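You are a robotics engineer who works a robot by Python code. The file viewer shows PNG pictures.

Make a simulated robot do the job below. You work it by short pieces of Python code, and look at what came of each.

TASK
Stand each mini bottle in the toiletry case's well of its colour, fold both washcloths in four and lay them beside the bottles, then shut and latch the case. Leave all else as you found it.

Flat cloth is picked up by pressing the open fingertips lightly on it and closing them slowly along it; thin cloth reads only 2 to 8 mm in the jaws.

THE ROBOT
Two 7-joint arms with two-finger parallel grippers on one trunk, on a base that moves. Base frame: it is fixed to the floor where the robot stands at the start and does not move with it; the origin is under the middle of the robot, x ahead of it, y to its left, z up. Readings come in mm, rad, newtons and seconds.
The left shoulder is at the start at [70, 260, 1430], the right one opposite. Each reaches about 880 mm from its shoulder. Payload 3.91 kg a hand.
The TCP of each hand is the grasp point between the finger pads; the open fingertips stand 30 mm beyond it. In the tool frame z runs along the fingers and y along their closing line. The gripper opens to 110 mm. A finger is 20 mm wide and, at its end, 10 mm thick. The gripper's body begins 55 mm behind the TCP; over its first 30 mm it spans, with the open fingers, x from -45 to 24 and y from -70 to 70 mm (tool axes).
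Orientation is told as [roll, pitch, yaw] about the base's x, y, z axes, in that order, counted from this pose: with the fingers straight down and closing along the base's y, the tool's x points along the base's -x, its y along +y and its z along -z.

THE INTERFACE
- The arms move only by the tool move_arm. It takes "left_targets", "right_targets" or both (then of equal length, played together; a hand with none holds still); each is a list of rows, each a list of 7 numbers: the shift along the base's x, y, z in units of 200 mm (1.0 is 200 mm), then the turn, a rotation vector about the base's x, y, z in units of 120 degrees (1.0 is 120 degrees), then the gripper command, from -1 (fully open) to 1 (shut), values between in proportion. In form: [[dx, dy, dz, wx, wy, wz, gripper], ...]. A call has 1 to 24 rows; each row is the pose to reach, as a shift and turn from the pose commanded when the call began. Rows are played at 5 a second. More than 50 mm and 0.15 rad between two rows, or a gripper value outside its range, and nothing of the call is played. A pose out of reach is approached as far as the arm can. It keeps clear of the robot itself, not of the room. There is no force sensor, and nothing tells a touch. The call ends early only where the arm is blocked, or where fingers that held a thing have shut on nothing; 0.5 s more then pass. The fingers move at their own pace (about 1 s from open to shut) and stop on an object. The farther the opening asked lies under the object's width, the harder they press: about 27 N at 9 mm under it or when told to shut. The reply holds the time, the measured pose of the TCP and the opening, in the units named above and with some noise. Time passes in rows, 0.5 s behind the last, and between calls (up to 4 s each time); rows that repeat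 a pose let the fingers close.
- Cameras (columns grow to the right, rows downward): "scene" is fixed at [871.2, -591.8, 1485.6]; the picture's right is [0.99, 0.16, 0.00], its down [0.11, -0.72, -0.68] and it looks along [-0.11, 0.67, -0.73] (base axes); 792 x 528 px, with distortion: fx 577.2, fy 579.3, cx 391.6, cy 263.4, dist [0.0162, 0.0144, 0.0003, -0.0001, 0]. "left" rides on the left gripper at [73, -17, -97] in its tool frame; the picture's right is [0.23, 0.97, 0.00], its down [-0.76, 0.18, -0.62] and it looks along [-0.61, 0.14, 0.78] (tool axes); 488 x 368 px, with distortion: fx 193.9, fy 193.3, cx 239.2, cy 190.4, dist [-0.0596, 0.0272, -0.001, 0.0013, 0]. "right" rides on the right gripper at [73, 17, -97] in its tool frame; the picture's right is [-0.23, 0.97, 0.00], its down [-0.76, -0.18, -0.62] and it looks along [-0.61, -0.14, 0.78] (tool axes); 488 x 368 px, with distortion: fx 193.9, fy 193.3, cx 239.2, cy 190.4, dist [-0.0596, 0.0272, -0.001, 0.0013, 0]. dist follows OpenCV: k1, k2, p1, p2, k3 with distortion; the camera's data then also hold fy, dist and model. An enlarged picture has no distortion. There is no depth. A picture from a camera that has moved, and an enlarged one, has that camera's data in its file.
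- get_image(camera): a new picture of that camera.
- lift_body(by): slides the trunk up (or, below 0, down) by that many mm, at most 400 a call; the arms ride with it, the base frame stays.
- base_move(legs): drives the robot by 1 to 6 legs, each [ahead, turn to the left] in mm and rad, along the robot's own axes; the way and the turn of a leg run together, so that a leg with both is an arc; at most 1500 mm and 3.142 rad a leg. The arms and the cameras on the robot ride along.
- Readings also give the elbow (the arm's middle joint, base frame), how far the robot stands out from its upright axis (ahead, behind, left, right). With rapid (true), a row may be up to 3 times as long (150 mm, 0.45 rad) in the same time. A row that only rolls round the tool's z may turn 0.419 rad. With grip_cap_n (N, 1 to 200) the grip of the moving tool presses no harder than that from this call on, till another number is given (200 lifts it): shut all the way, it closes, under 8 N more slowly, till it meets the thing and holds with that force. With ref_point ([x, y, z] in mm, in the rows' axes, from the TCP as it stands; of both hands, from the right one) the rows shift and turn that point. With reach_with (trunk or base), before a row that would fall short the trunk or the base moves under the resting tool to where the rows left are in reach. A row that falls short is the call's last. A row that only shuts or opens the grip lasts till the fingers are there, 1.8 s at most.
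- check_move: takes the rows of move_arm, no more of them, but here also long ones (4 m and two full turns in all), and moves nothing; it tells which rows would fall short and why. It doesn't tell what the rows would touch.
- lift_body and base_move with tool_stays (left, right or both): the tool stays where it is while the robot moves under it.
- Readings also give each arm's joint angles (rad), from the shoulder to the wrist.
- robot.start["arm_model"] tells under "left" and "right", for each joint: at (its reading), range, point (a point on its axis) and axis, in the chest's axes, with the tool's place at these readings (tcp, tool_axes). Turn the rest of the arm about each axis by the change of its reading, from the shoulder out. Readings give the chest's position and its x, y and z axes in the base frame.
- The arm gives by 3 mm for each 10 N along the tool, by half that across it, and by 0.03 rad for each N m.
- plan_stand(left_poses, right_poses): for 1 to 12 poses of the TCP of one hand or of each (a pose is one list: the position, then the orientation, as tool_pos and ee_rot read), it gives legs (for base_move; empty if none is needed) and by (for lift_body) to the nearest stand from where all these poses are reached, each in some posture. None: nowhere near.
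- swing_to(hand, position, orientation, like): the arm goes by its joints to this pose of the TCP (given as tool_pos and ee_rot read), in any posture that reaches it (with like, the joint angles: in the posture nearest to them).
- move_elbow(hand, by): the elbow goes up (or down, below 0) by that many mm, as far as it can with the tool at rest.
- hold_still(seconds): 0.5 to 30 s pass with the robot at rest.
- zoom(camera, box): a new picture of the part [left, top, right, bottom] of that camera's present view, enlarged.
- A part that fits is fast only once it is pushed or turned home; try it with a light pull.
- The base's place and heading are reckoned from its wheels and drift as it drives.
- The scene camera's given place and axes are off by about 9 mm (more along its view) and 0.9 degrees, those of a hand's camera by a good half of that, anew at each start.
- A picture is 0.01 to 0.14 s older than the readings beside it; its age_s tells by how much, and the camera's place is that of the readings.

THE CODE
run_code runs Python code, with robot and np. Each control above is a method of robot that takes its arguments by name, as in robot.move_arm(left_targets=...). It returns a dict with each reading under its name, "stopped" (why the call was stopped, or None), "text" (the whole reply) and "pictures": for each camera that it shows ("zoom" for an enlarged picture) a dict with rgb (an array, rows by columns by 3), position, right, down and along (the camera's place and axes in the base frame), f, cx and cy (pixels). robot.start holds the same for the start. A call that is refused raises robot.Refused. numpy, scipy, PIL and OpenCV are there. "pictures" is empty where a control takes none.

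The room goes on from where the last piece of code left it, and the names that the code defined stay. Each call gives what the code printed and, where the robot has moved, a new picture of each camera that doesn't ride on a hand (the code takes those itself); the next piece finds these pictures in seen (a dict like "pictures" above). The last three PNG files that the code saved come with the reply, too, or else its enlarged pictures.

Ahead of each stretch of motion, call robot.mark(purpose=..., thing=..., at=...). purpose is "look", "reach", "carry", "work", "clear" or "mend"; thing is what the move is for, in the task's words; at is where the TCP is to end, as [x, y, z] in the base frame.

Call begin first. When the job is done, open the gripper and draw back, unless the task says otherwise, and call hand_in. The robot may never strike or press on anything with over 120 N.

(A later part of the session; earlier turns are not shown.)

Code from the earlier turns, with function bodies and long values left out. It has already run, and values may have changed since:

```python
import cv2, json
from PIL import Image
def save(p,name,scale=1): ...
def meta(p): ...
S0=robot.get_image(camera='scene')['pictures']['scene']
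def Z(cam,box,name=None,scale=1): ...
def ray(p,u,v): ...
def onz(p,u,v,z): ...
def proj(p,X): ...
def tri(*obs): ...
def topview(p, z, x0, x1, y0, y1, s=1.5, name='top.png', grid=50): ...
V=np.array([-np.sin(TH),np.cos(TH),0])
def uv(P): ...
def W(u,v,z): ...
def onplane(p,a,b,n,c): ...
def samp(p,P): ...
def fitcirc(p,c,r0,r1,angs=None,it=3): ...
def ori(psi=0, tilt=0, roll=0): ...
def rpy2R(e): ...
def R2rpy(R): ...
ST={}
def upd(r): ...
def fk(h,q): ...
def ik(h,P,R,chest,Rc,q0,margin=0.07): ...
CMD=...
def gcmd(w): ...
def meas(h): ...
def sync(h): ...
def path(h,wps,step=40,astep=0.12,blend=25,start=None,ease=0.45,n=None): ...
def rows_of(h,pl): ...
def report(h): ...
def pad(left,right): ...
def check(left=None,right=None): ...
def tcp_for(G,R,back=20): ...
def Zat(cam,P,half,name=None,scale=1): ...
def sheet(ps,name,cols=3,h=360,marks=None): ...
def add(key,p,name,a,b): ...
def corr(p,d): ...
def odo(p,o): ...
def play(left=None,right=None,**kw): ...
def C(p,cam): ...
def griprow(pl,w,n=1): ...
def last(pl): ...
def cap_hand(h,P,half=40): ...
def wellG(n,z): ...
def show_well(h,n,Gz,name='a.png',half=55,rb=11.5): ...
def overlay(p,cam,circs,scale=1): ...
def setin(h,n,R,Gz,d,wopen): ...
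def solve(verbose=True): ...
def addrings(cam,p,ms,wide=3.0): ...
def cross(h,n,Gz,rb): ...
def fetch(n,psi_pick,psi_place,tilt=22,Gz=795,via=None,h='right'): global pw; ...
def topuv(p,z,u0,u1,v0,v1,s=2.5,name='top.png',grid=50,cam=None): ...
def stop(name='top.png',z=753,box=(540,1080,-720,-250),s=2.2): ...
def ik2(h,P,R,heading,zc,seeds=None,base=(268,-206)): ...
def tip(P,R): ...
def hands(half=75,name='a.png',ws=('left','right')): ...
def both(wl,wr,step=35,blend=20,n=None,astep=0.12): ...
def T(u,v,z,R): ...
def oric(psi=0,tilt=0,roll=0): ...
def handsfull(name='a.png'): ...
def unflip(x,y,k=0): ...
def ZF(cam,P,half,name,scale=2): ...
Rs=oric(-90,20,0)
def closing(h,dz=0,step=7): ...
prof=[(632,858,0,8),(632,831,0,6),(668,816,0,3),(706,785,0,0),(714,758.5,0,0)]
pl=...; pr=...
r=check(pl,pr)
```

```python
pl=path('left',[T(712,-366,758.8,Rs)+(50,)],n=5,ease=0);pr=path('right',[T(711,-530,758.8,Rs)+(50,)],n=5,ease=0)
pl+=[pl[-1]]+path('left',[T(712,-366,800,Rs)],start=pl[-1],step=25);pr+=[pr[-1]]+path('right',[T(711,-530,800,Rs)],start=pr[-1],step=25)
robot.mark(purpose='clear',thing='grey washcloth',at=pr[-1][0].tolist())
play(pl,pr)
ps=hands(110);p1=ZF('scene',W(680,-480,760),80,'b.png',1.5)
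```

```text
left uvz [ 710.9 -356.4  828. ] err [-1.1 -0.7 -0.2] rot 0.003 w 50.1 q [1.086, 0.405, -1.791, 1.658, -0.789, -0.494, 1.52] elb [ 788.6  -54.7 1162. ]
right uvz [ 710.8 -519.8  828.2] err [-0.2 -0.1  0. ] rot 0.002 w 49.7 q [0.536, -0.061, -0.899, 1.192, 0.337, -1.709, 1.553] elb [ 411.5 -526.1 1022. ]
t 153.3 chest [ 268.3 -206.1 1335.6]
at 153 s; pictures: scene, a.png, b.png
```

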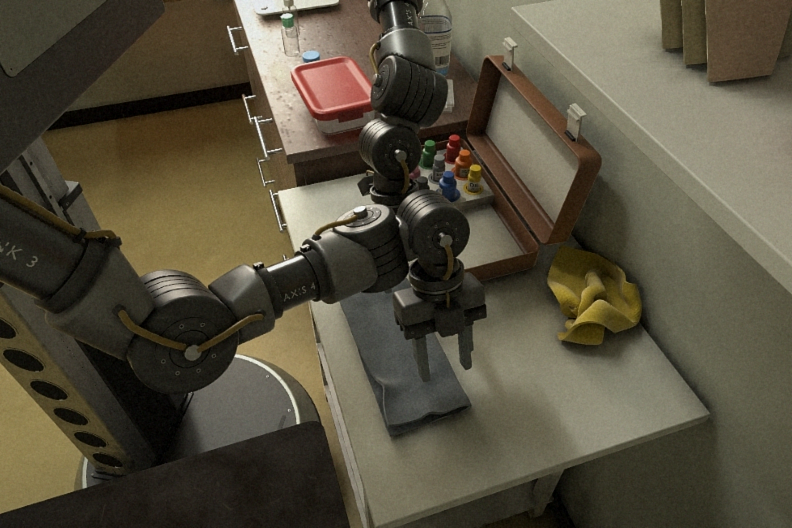

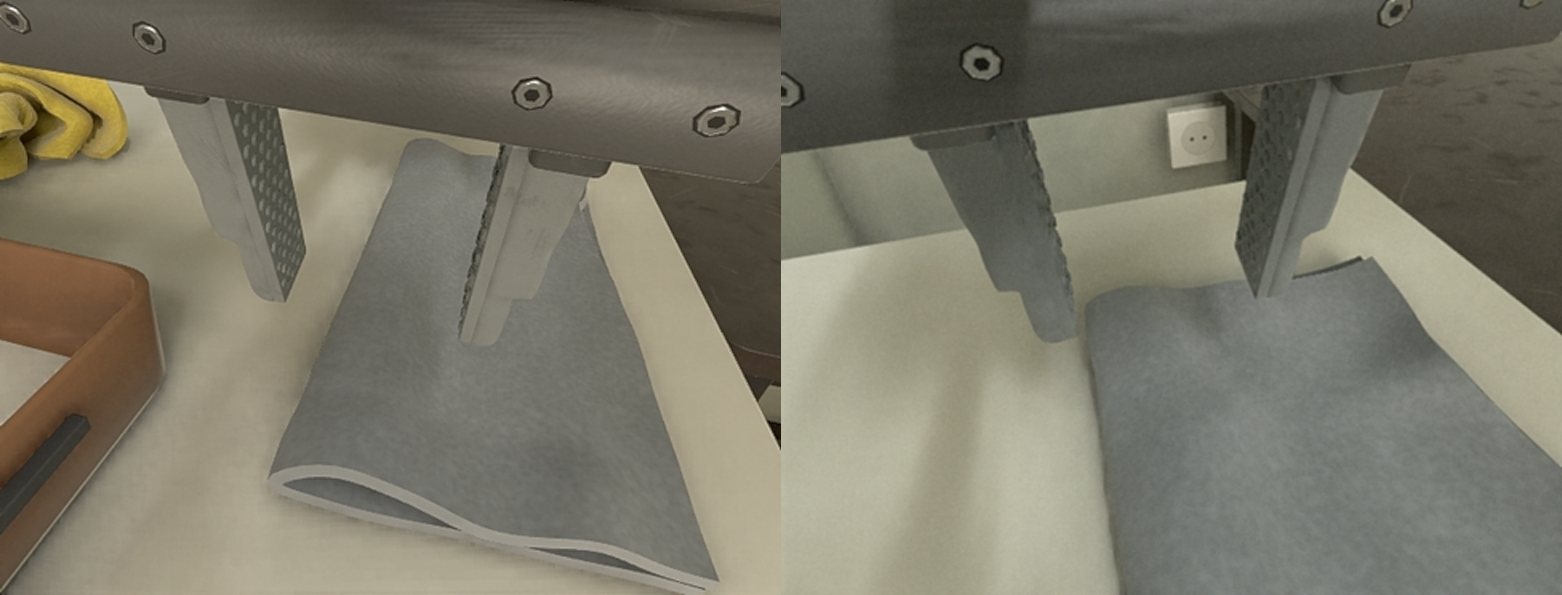

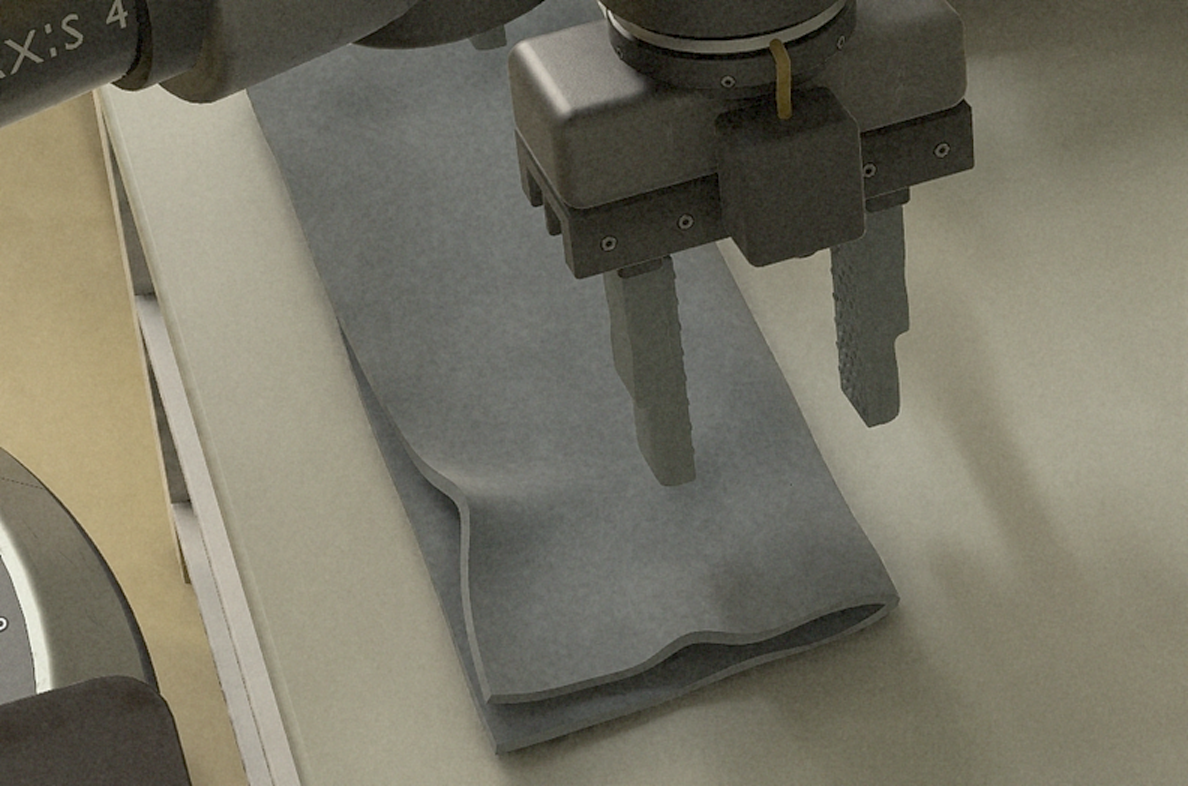

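```python
pL=C(ps[0],'left');pS=C(p1,'scene')
c=[onz(pL,*unflip(270,482),754),onz(pL,*unflip(718,583),755),onz(pS,898/1.5,600/1.5,756),onz(pS,497/1.5,750/1.5,751)]
print([uv(x) for x in c]);mid=np.mean(c,0);print(uv(mid))
um,vm,_=uv(mid)
RL=ori(0,12);RP=ori(-15,40)
pl=path('left',[T(um,vm+5,815,RL)+(60,),T(um,vm,790,RL)+(60,)],step=35,astep=0.145,blend=8)
pr=path('right',[T(690,-570,830,oric(-75,24)),T(560,-650,850,RP)+(70,)],step=35,astep=0.145,blend=15,n=len(pl))
pl2=path('left',[T(um,vm,757,RL)],start=pl[-1])
r=check(pl+pl2,pr)
pl3=path('left',[T(um,vm,895,RL),T(869,-430,895,RL),T(869,-400,845,RL),T(869,-300,825,RL),T(869,-235,775,RL)],start=pl2[-1],step=60)
r=check(pl+pl2+pl3,pr)
```

```text
[array([ 731.1, -327.9,  754. ]), array([ 608.2, -332.4,  755. ]), array([ 739.5, -569.1,  756. ]), array([ 618.3, -574. ,  751. ])]
[ 674.3 -450.9  754. ]
check: left hand would fall short: row 10, 11, 12 (row 10: joint 5, 7 at its end (1 is at the shoulder); short by 4.0 mm and 0.052 rad; the last pose is in reach with the trunk moved by -300.0 mm; with reach_with the robot looks for a place from which the rows are in reach)
check: left hand would fall short: row 9, 10, 11, 16, 17, 18, 19 (row 9: joint 5, 7 at its end (1 is at the shoulder); short by 4.0 mm and 0.052 rad; another posture of the arm reaches the last pose; with reach_with the robot looks for a place from which the rows are in reach)
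at 153 s; pictures: scene
```

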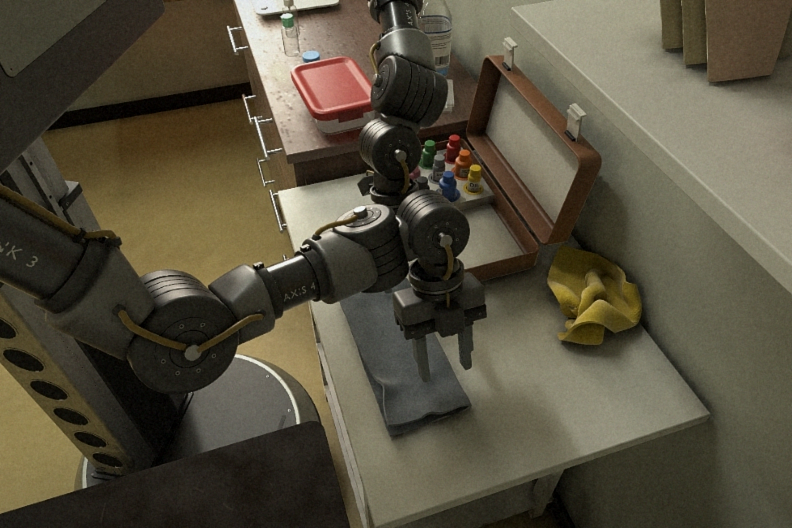

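```python
for tl in(-12,-5):
    RL=ori(-178,tl)
    pl=path('left',[T(um+10,vm+30,815,ori(-140,5)),T(um,vm,795,RL)+(60,)],step=35,astep=0.145,blend=8)
    pr=path('right',[T(690,-570,830,oric(-75,24)),T(560,-650,850,RP)+(70,)],step=35,astep=0.145,blend=15,n=len(pl))
    pl2=path('left',[T(um,vm,757,RL)],start=pl[-1])
    RL2=ori(180,tl)
    pl3=path('left',[T(um,vm,895,RL),T(869,-410,895,RL2),T(869,-395,875,RL2),T(869,-300,825,RL2),T(869,-235,775,RL2)],start=pl2[-1],step=60)
    r=check(pl+pl2+pl3,pr)
```

```text
check: every row is in reach
check: every row is in reach
at 153 s; pictures: scene
```

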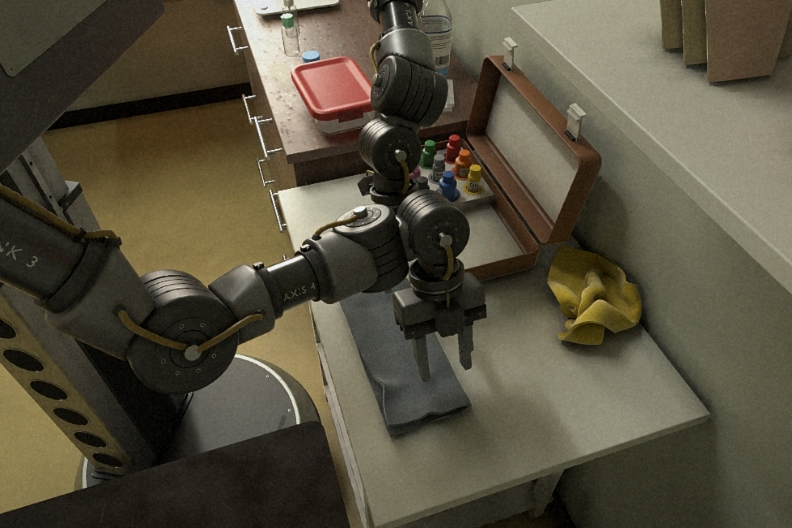

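```python
RL=ori(-178,-8);RL2=ori(180,-8)
pl=path('left',[T(um+15,vm+50,812,ori(-135,6)),T(um,vm,795,RL)+(60,),T(um,vm,756,RL)],step=28,astep=0.145,blend=8)
pr=path('right',[T(690,-580,830,oric(-75,24)),T(560,-650,850,RP)+(70,)],step=35,astep=0.145,blend=15,n=len(pl)-3)
r=check(pl,pr)
if 'every row' in r['text']:
    robot.mark(purpose='reach',thing='grey washcloth',at=pl[-1][0].tolist())
    play(pl,pr)
    pz=stop(z=757,box=(570,820,-650,-280),s=3);hands(100,ws=('left',))
```

```text
check: every row is in reach
left uvz [ 668.7 -453.1  787.2] err [-1.4 -2.1  1.5] rot 0.007 w 56.7 q [1.168, -0.236, -2.103, 1.03, -1.052, -0.265, 0.3] elb [ 686.7 -266.5 1179. ]
right uvz [ 541.3 -644.8  873.1] err [-0.1  0.2  0.1] rot 0.002 w 68.6 q [-0.04, 0.602, -0.4, 2.056, -0.473, -1.004, 0.944] elb [ 121.8 -655.  1016. ]
t 156.8 chest [ 267.6 -205.9 1335.3]
at 157 s; pictures: scene, top.png, a.png
```

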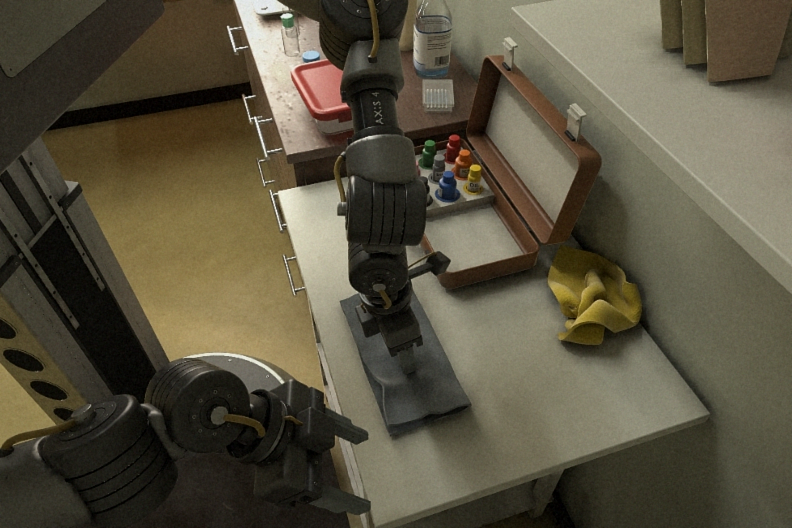

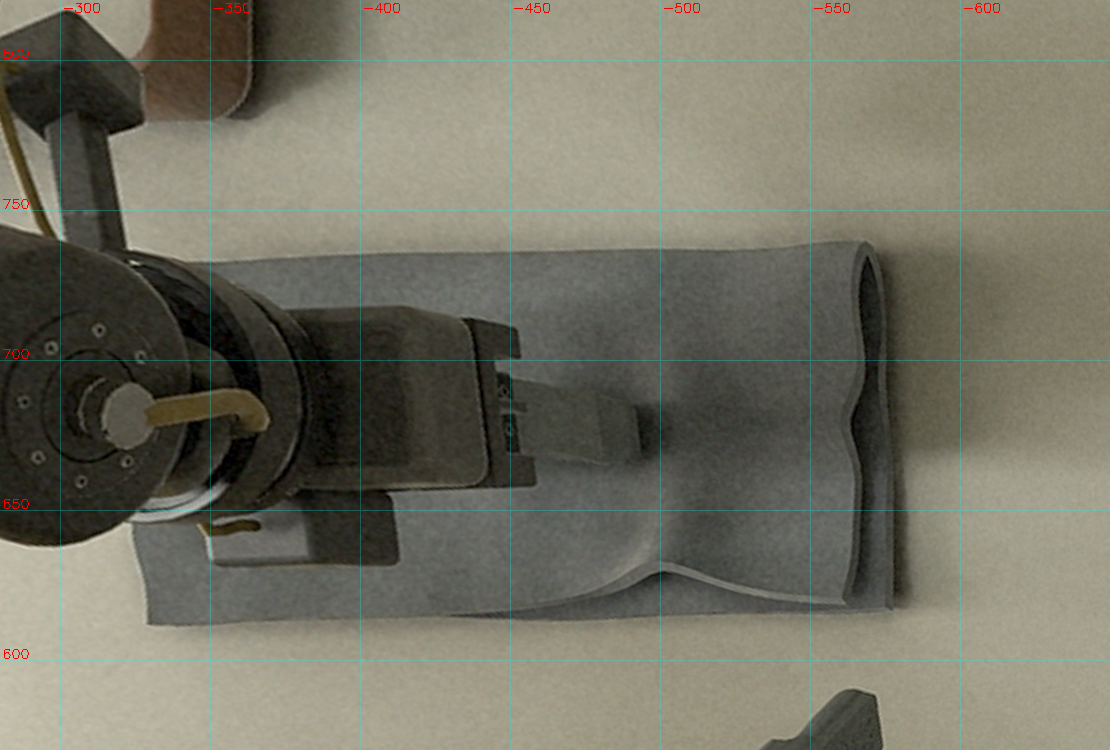

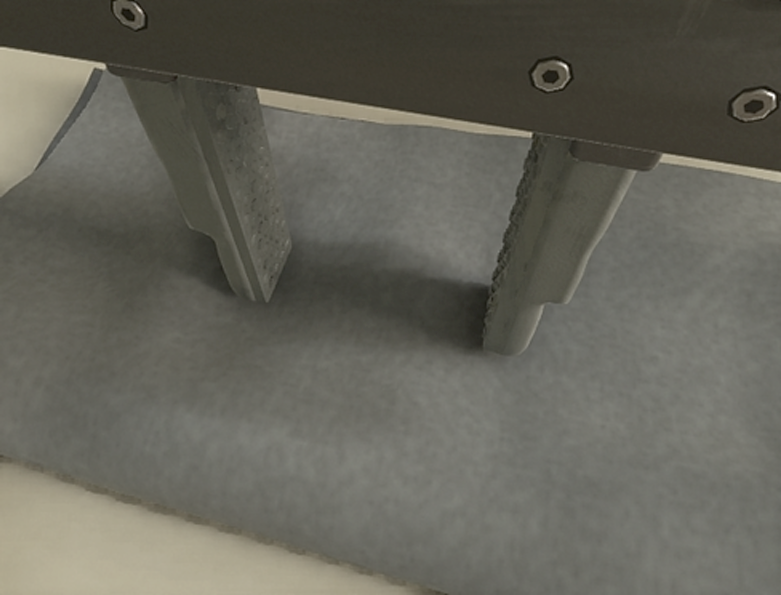

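```python
robot.mark(purpose='work',thing='grey washcloth',at=CMD['left']['P'].tolist())
CMD['left']['P']=CMD['left']['P']
play(left=closing('left',0.4))
p1=ZF('scene',W(675,-450,760),70,'b.png',1.5);hands(100,ws=('left',));p2=ZF('right',W(650,-450,760),55,'c.png',1.5)
```

```text
left uvz [ 669.1 -452.9  787.8] err [-1.  -1.9  1.7] rot 0.004 w 10.0 q [1.168, -0.23, -2.1, 1.035, -1.051, -0.267, 0.302] elb [ 687.2 -265.6 1179. ]
t 159.9 chest [ 267.5 -205.9 1335.3]
at 160 s; pictures: scene, b.png, a.png, c.png
```

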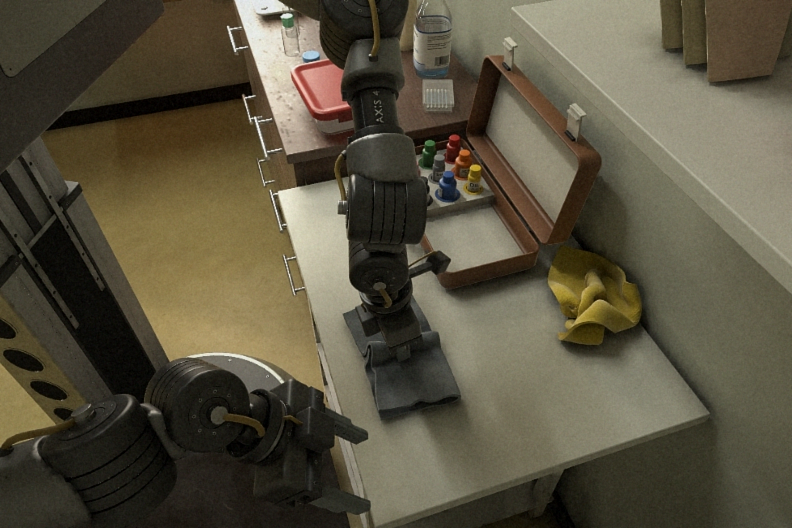

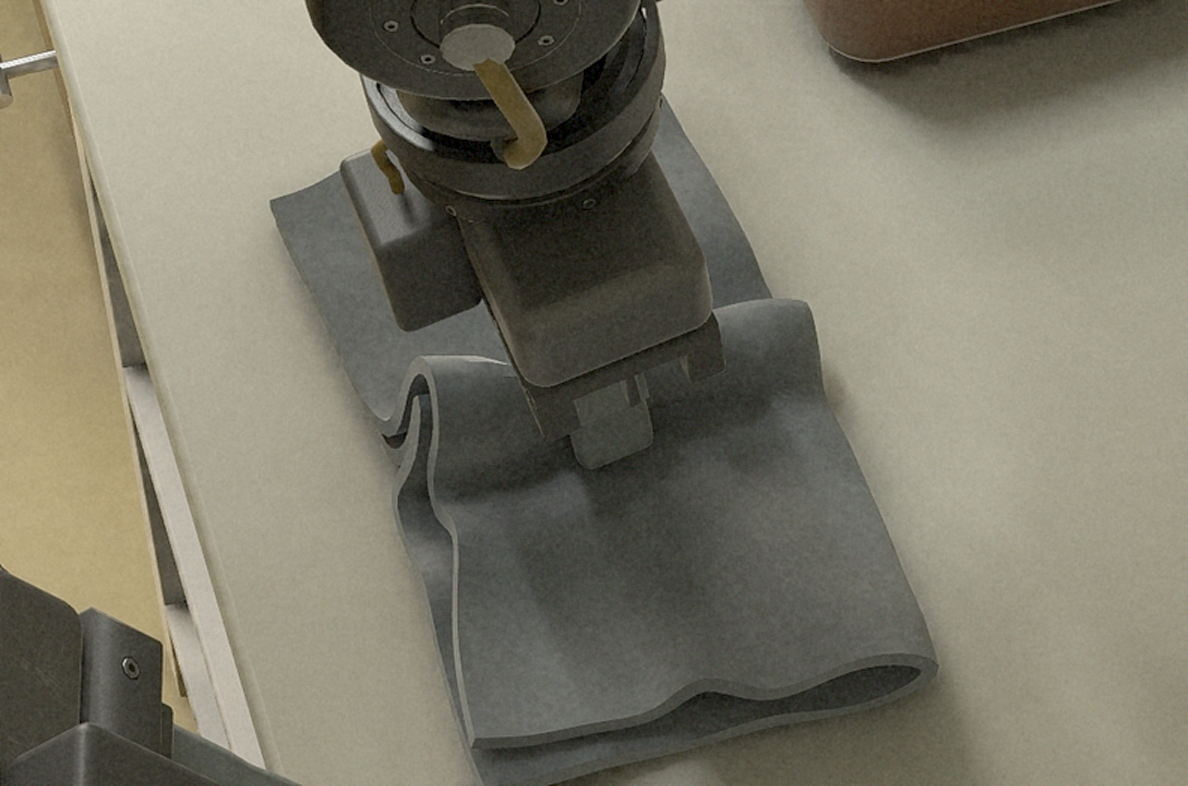

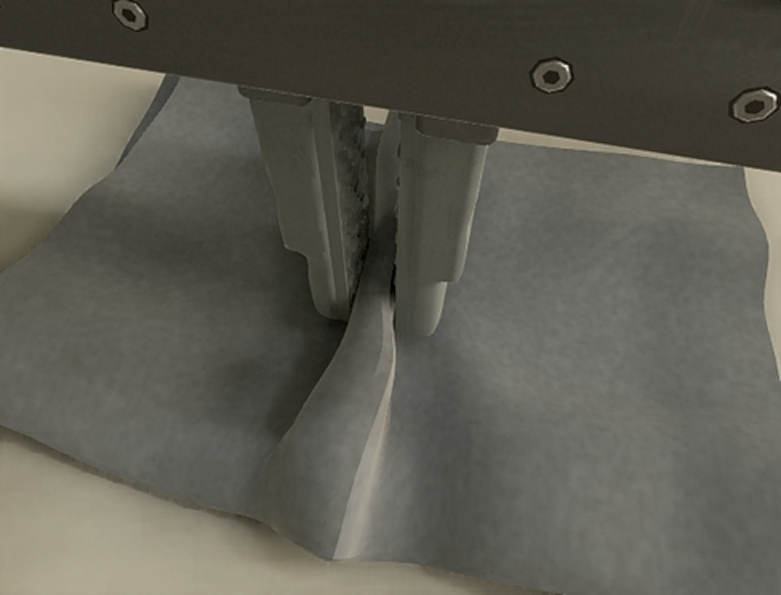

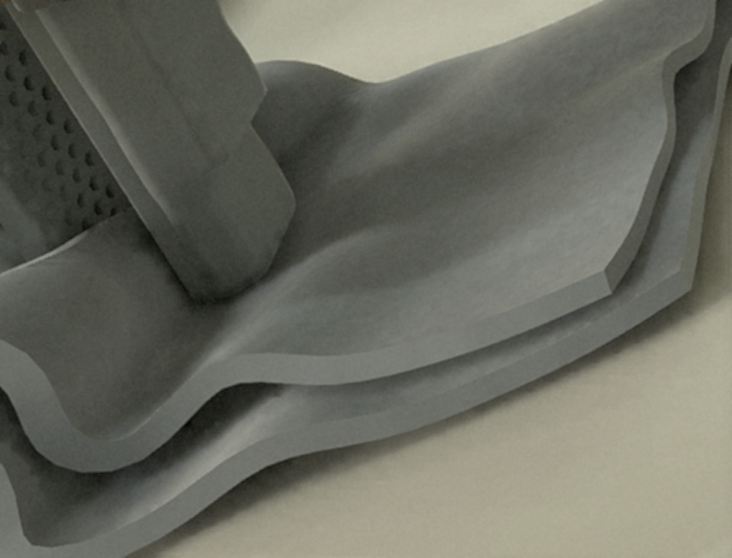

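```python
pl=path('left',[T(um+3,vm,880,RL),T(790,-440,892,RL2)],step=28,blend=20)
robot.mark(purpose='carry',thing='grey washcloth',at=T(869,-235,775,RL2)[0].tolist())
play(left=pl)
p1=ZF('scene',W(790,-440,840),80,'b.png',1.5);handsfull()
p2=ZF('right',W(790,-440,830),60,'c.png',1.5)
```

```text
left uvz [ 785.3 -441.6  921.6] err [-0.5 -1.6 -0.1] rot 0.004 w 9.1 q [1.452, -0.04, -1.972, 1.187, -1.182, -0.105, 0.185] elb [ 760.7 -226.7 1279. ]
t 162.3 chest [ 268.2 -206.2 1335.6]
at 163 s; pictures: scene, b.png, a.png, c.png
```

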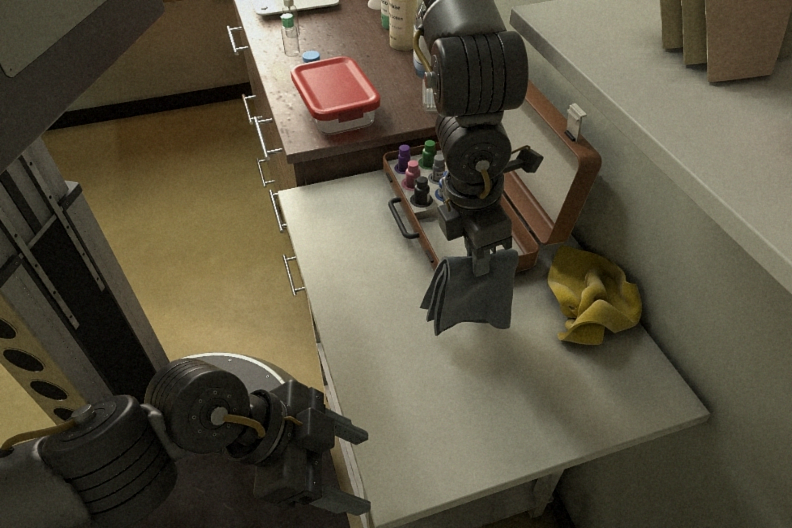

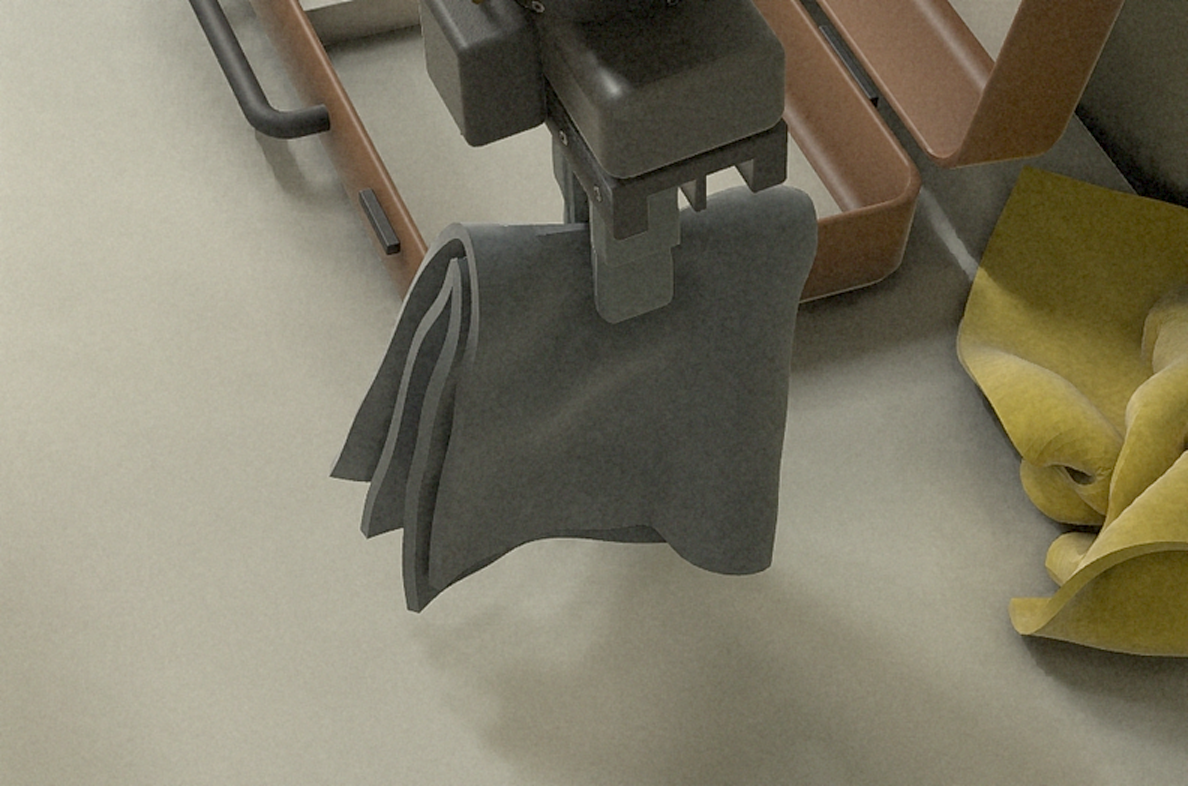

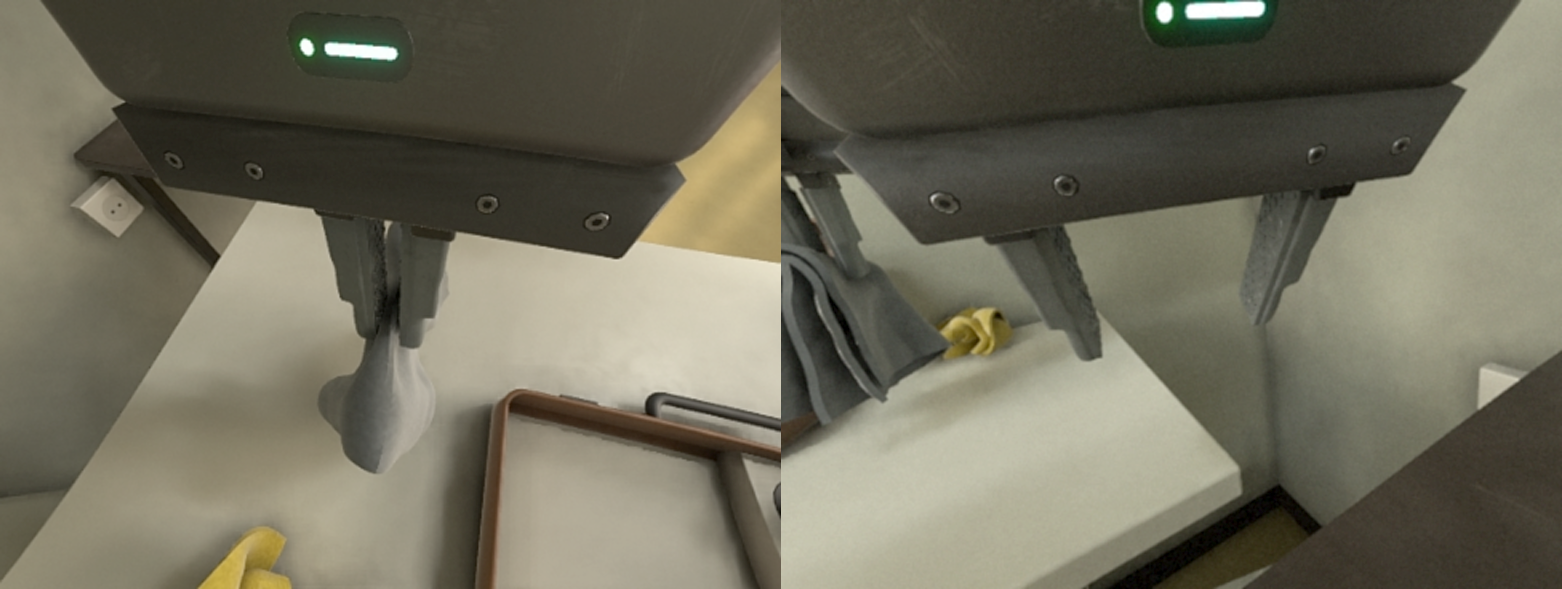

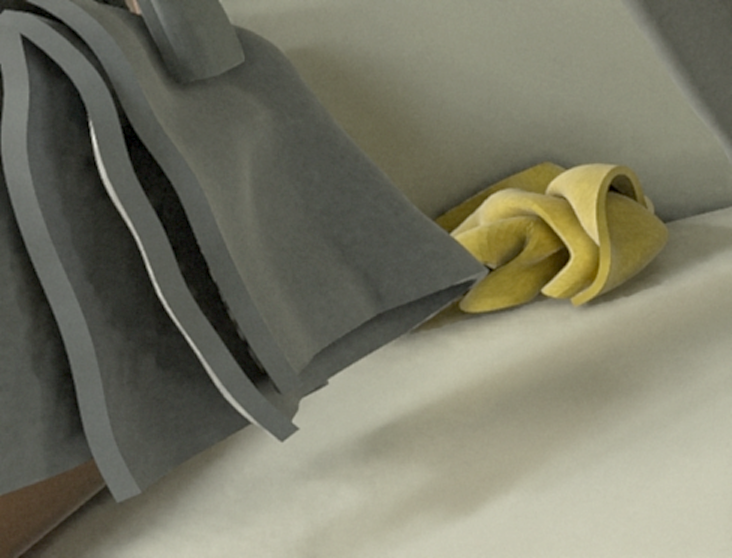

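```python
def RR(roll,tl=-8): return oric(180,tl,roll)
print(uv(RR(15)[:,2]*100))
sg=1 if (RR(15)[:,2]@V)<0 else -1
pl=path('left',[T(868,-425,868,RL2),T(868,-350,860,RL2),T(868,-290,836,RR(6*sg)),T(868,-236,806,RR(12*sg)),T(868,-224,782,RR(15*sg))],step=22,blend=12)
r=check(left=pl)
if 'every row' in r['text']:
    play(left=pl)
    p1=ZF('scene',W(868,-290,780),70,'b.png',1.5);handsfull()
```

```text
[ 13.9 -25.6 -95.7]
check: every row is in reach
STOP/NOTE: stopped in row 4 (left hand): the arm was blocked; the commanded pose is now the measured one ['stopped in row 4 (left hand): the arm was blocked; the commanded pose is now the measured one']
left uvz [ 805.4 -436.8  913.9] err [ -58.4 -220.5  103.2] rot 0.26 w 9.1 q [1.44, -0.03, -1.993, 1.115, -1.152, -0.08, 0.112] elb [ 762.5 -223.1 1274. ]
at 164 s; pictures: scene, b.png, a.png
```

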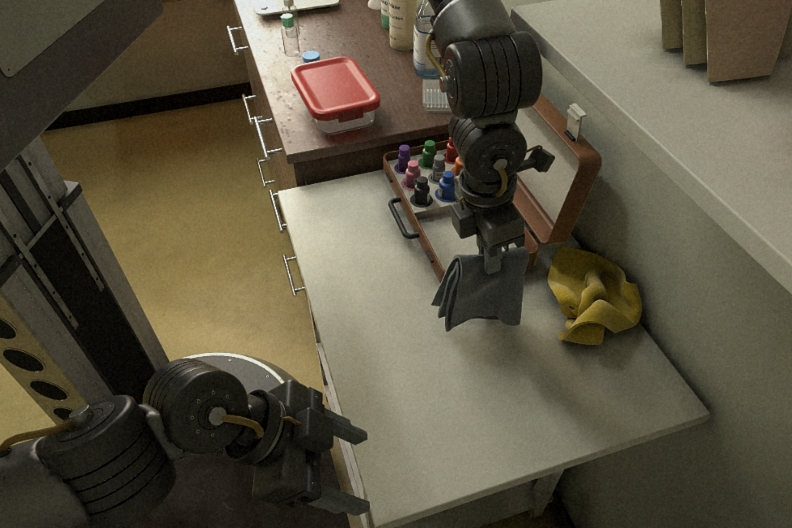

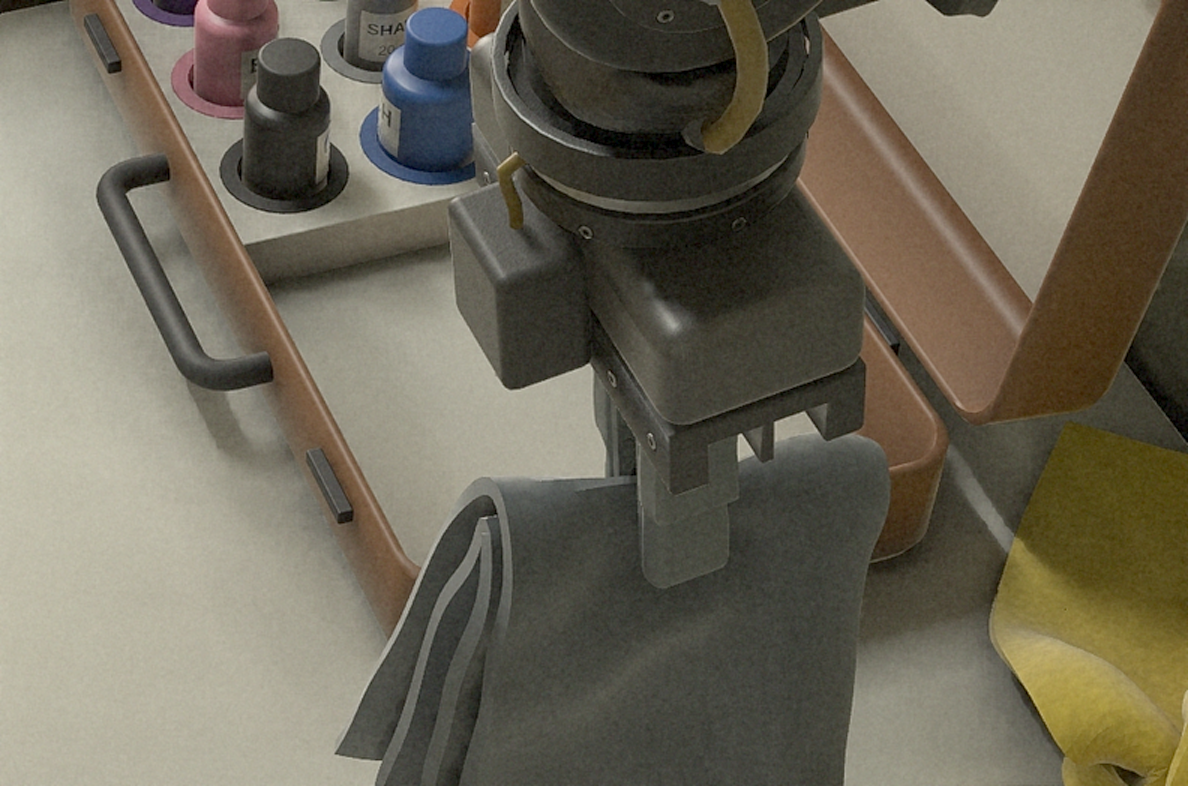

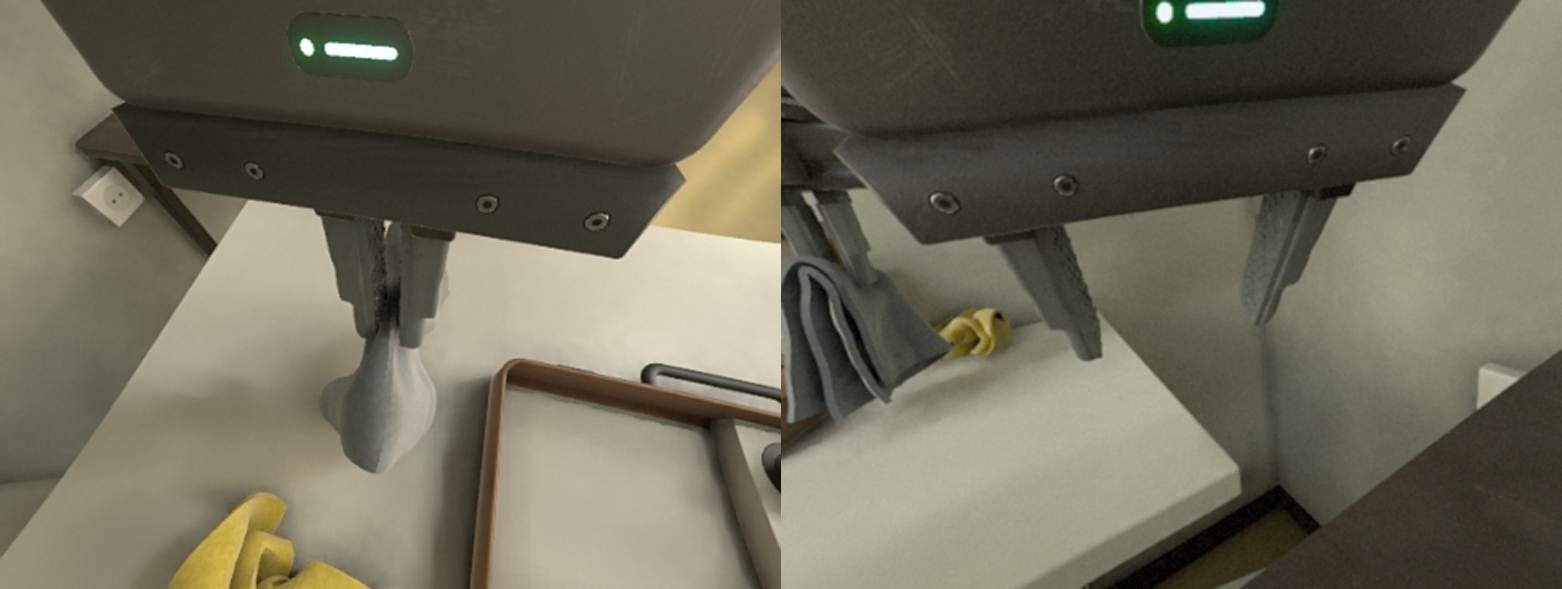

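```python
Rp_=robot.get_image(camera='right')['pictures']['right']
im=np.asarray(Rp_['rgb']).astype(np.uint8)[::-1,::-1];Image.fromarray((255*(im/255.)**0.6).astype(np.uint8)).resize((1464,1104),Image.LANCZOS).save('a.png')
Z('scene',[380,0,680,200],'b.png',2)
S=robot.get_image(camera='scene')['pictures']['scene']
d=np.abs(cv2.GaussianBlur(np.asarray(S['rgb']).astype(np.float32),(0,0),1.5)-cv2.GaussianBlur(np.asarray(S0['rgb']).astype(np.float32),(0,0),1.5)).max(2)
Image.fromarray(np.clip(d*6,0,255).astype(np.uint8)).resize((1188,792)).save('c.png')
Rc=np.array(ST['chest axes']).T;ch=np.array(ST['chest position'])
q=np.array(ST['left_joint angles']);print([uv(x) for x in fk('left',q)[2]@Rc.T+ch])
for P_ in [W(830,-432,880),W(850,-428,873),W(868,-425,868)]:
    q,e,pts=ik('left',tip(P_,RL2),RL2,ch,Rc,q,0.02);print(q.round(2),round(e,1),[uv(x) for x in pts[3:]])
print(ST)
```

```text
[array([ 417. ,  -74.5, 1336. ]), array([ 451.5,  -10.9, 1336. ]), array([ 548.7,  -67.6, 1321.4]), array([ 760.1, -223.4, 1274.8]), array([ 773.2, -436.8, 1179.4]), array([ 778.1, -436.2, 1102. ]), array([ 786. , -436.3, 1047.6])]
[ 1.43 -0.03 -2.01  1.04 -1.13 -0.04  0.05] 0.0 [array([ 760.9, -221.4, 1272.3]), array([ 791.8, -432.2, 1175. ]), array([ 799.4, -432. , 1097.8]), array([ 807.1, -432. , 1043.4])]
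[ 1.42 -0.03 -2.04  0.96 -1.1  -0.   -0.02] 0.0 [array([ 759.6, -221.8, 1267.1]), array([ 808.8, -428. , 1167.7]), array([ 819.4, -428. , 1090.8]), array([ 827.1, -428. , 1036.4])]
[ 1.41 -0.04 -2.07  0.87 -1.08  0.04 -0.08] 0.0 [array([ 756.6, -224.5, 1262.3]), array([ 823.3, -425.3, 1162.1]), array([ 837.4, -425. , 1085.8]), array([ 845.1, -425. , 1031.4])]
{'left_joint angles': [1.44, -0.03, -1.993, 1.115, -1.152, -0.08, 0.112], 'right_joint angles': [-0.042, 0.602, -0.4, 2.054, -0.473, -1.004, 0.942], 'stopped': 'stopped in row 4 (left hand): the arm was blocked; the commanded pose is now the measured one', 't': 163.7, 'left_tool_pos': [915.9, -25.1, 913.9], 'left_ee_rot': [0.002, 0.143, -2.672], 'left_gripper_width': 9.1, 'left_elbow': [781.0, 146.0, 1274.0], 'right_tool_pos': [773.6, -331.1, 873.4], 'right_ee_rot': [0.002, -0.7, 0.208], 'right_gripper_width': 68.6, 'right_elbow': [405.0, -529.0, 1016.0], "left joints allow a turn about the tool's z of": [3.491, -3.142], "right joints allow a turn about the tool's z of": [2.618, -4.363], 'trunk travel left (down, up)': [-846.0, 94.0], 'robot x, y, heading': [332.5, -64.7, -0.028], 'stands out': [650.0, 280.0, 320.0, 540.0], 'chest position': [330.6, -63.6, 1335.6], 'chest axes': [[0.9996, -0.0276, 0.0012], [0.0276, 0.9996, 0.0009], [-0.0013, -0.0009, 1.0]], 'left hand out of reach, approached as far as the arm can': 'row 1', 'right hand out of reach, approached as far as the arm can': 'row 1', 'stopped in row 4 (left hand)': 'the arm was blocked; the commanded pose is now the measured one'}
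at 165 s; pictures: a.png, b.png, c.png
```

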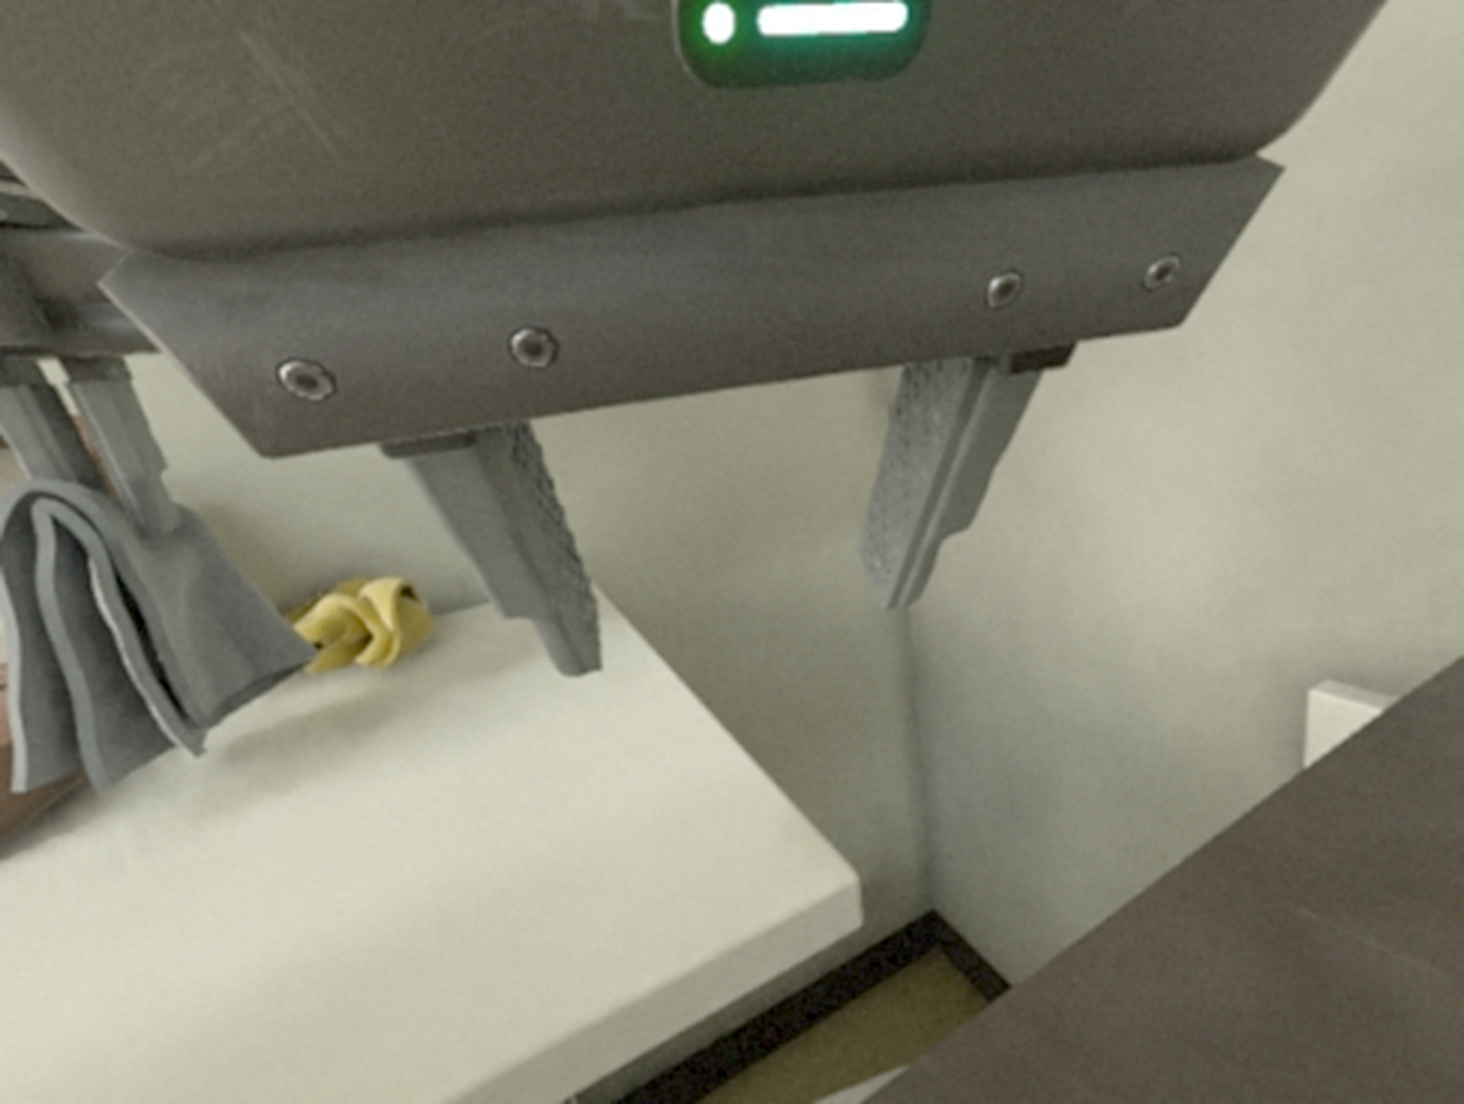

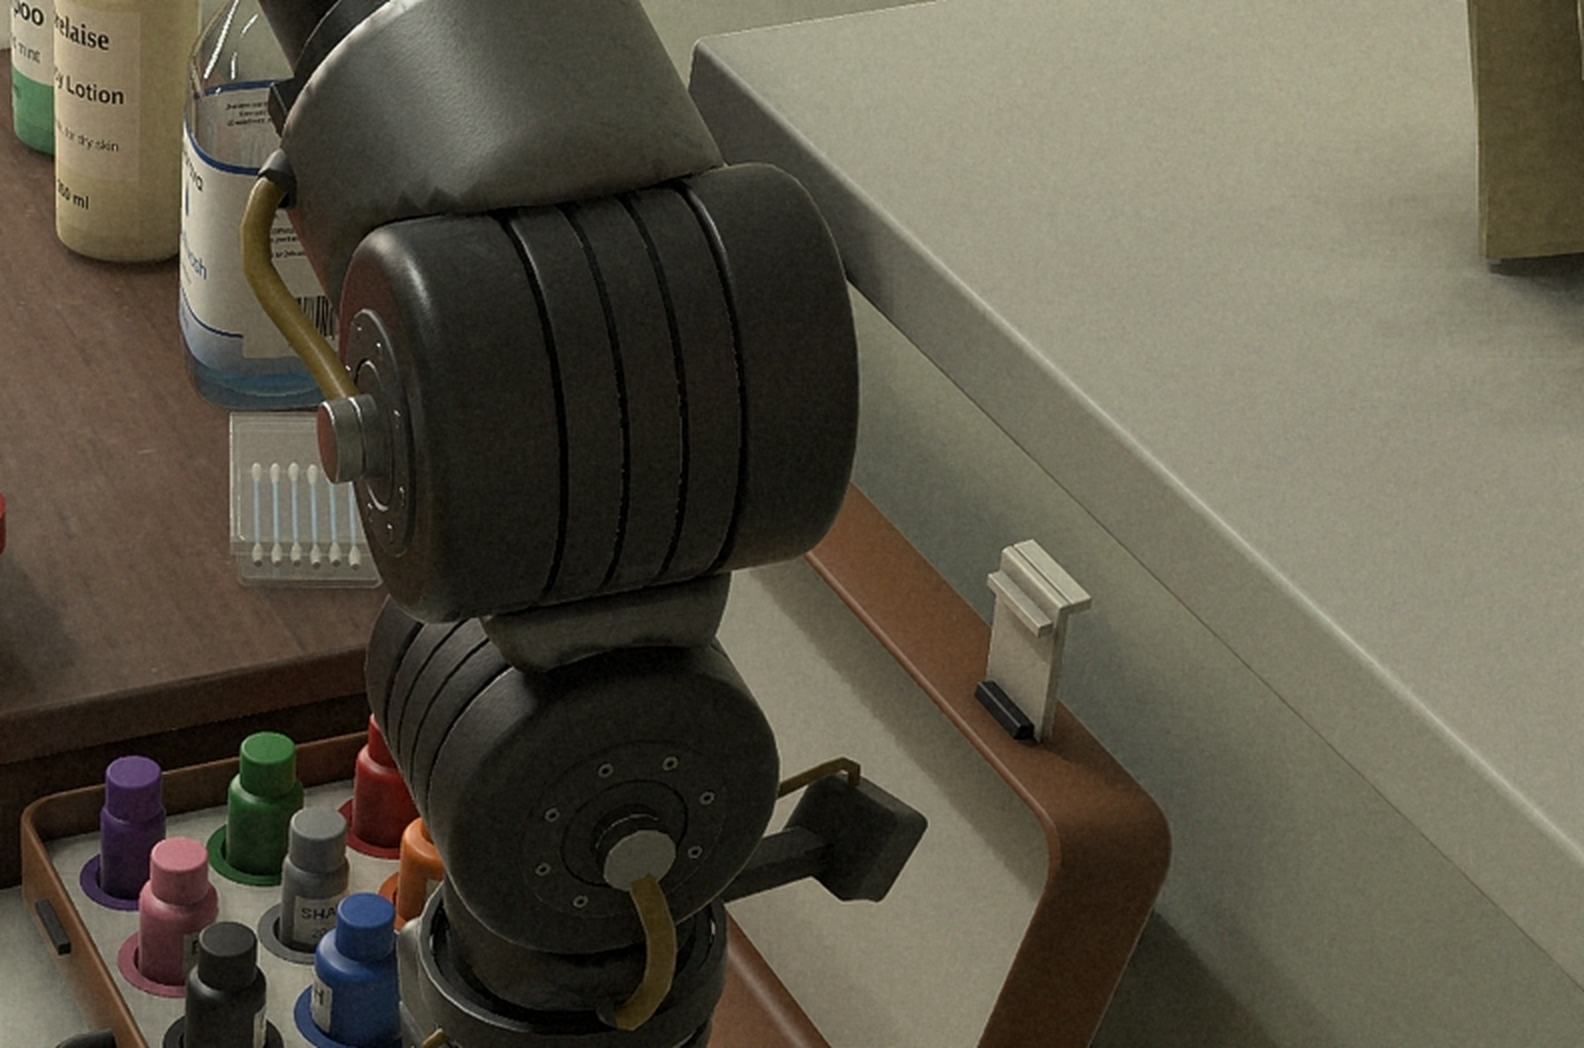

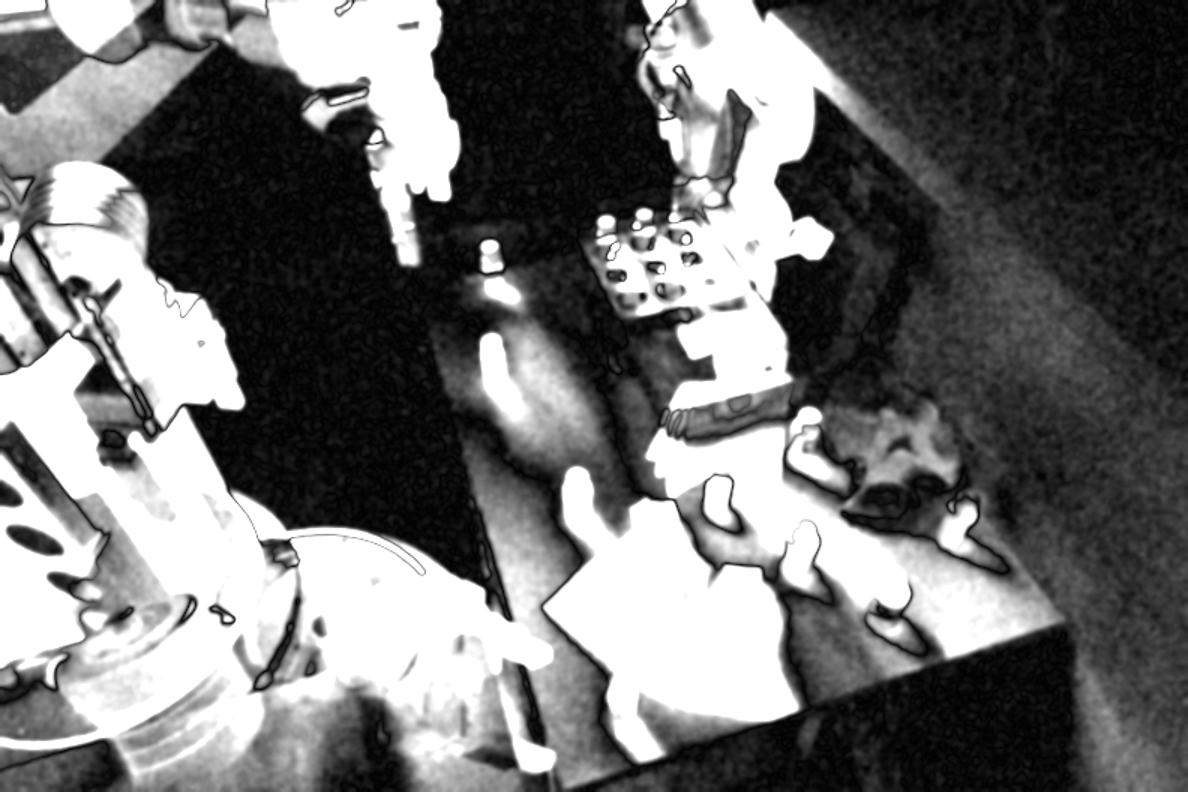

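```python
def segbox(a,b,lo,hi):
    P=a+np.outer(np.linspace(0,1,12),b-a);return np.linalg.norm(np.maximum(np.maximum(lo-P,P-hi),0),axis=1).min()
def shelf_clear(h,pl,verbose=False):
    Rc=np.array(ST['chest axes']).T;ch=np.array(ST['chest position']);q=np.array(ST[h+'_joint angles']);out=[]
    lo=np.array([812,-1400,1185.]);hi=np.array([1100,-360,1450.])
    for P,R_,w in pl:
        q,e,pts=ik(h,P,R_,ch,Rc,q,0.0);X=np.array([uv(x) for x in pts])
        out.append(round(min(segbox(X[i],X[i+1],lo,hi) for i in(2,3,4,5))-55))
    print('shelf clearance',out);return min(out)
pl=path('left',[T(770,-432,884,RL2),T(785,-408,886,RR(26))],step=22,blend=6)
pl2=path('left',[T(868,-404,886,RR(28)),T(868,-400,868,RR(28)),T(868,-350,860,RR(25)),T(868,-290,836,RR(20)),T(868,-236,806,RR(16)),T(868,-224,782,RR(15))],step=22,blend=10,start=pl[-1])
shelf_clear('left',pl+pl2)
r=check(left=pl)
if 'every row' in r['text']:
    robot.mark(purpose='mend',thing='grey washcloth',at=pl[-1][0].tolist())
    play(left=pl);shelf_clear('left',pl2);check(left=pl2)
```

```text
shelf clearance [-4, 7, 2, -4, 1, 21, 37, 37, 39, 44, 48, 61, 75, 89, 103, 117, 131, 146, 161, 175, 188, 194]
check: every row is in reach
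left uvz [ 782.1 -396.2  911.7] err [ 1.3 -1.2 -1. ] rot 0.011 w 8.8 q [1.34, 0.393, -1.902, 1.682, -0.724, -0.45, 0.07] elb [ 816.2  -73.2 1244. ]
t 167.0 chest [ 267.7 -206.8 1335.6]
shelf clearance [37, 40, 44, 48, 61, 75, 89, 103, 117, 131, 146, 161, 176, 188, 194]
check: every row is in reach
at 167 s; pictures: scene
```

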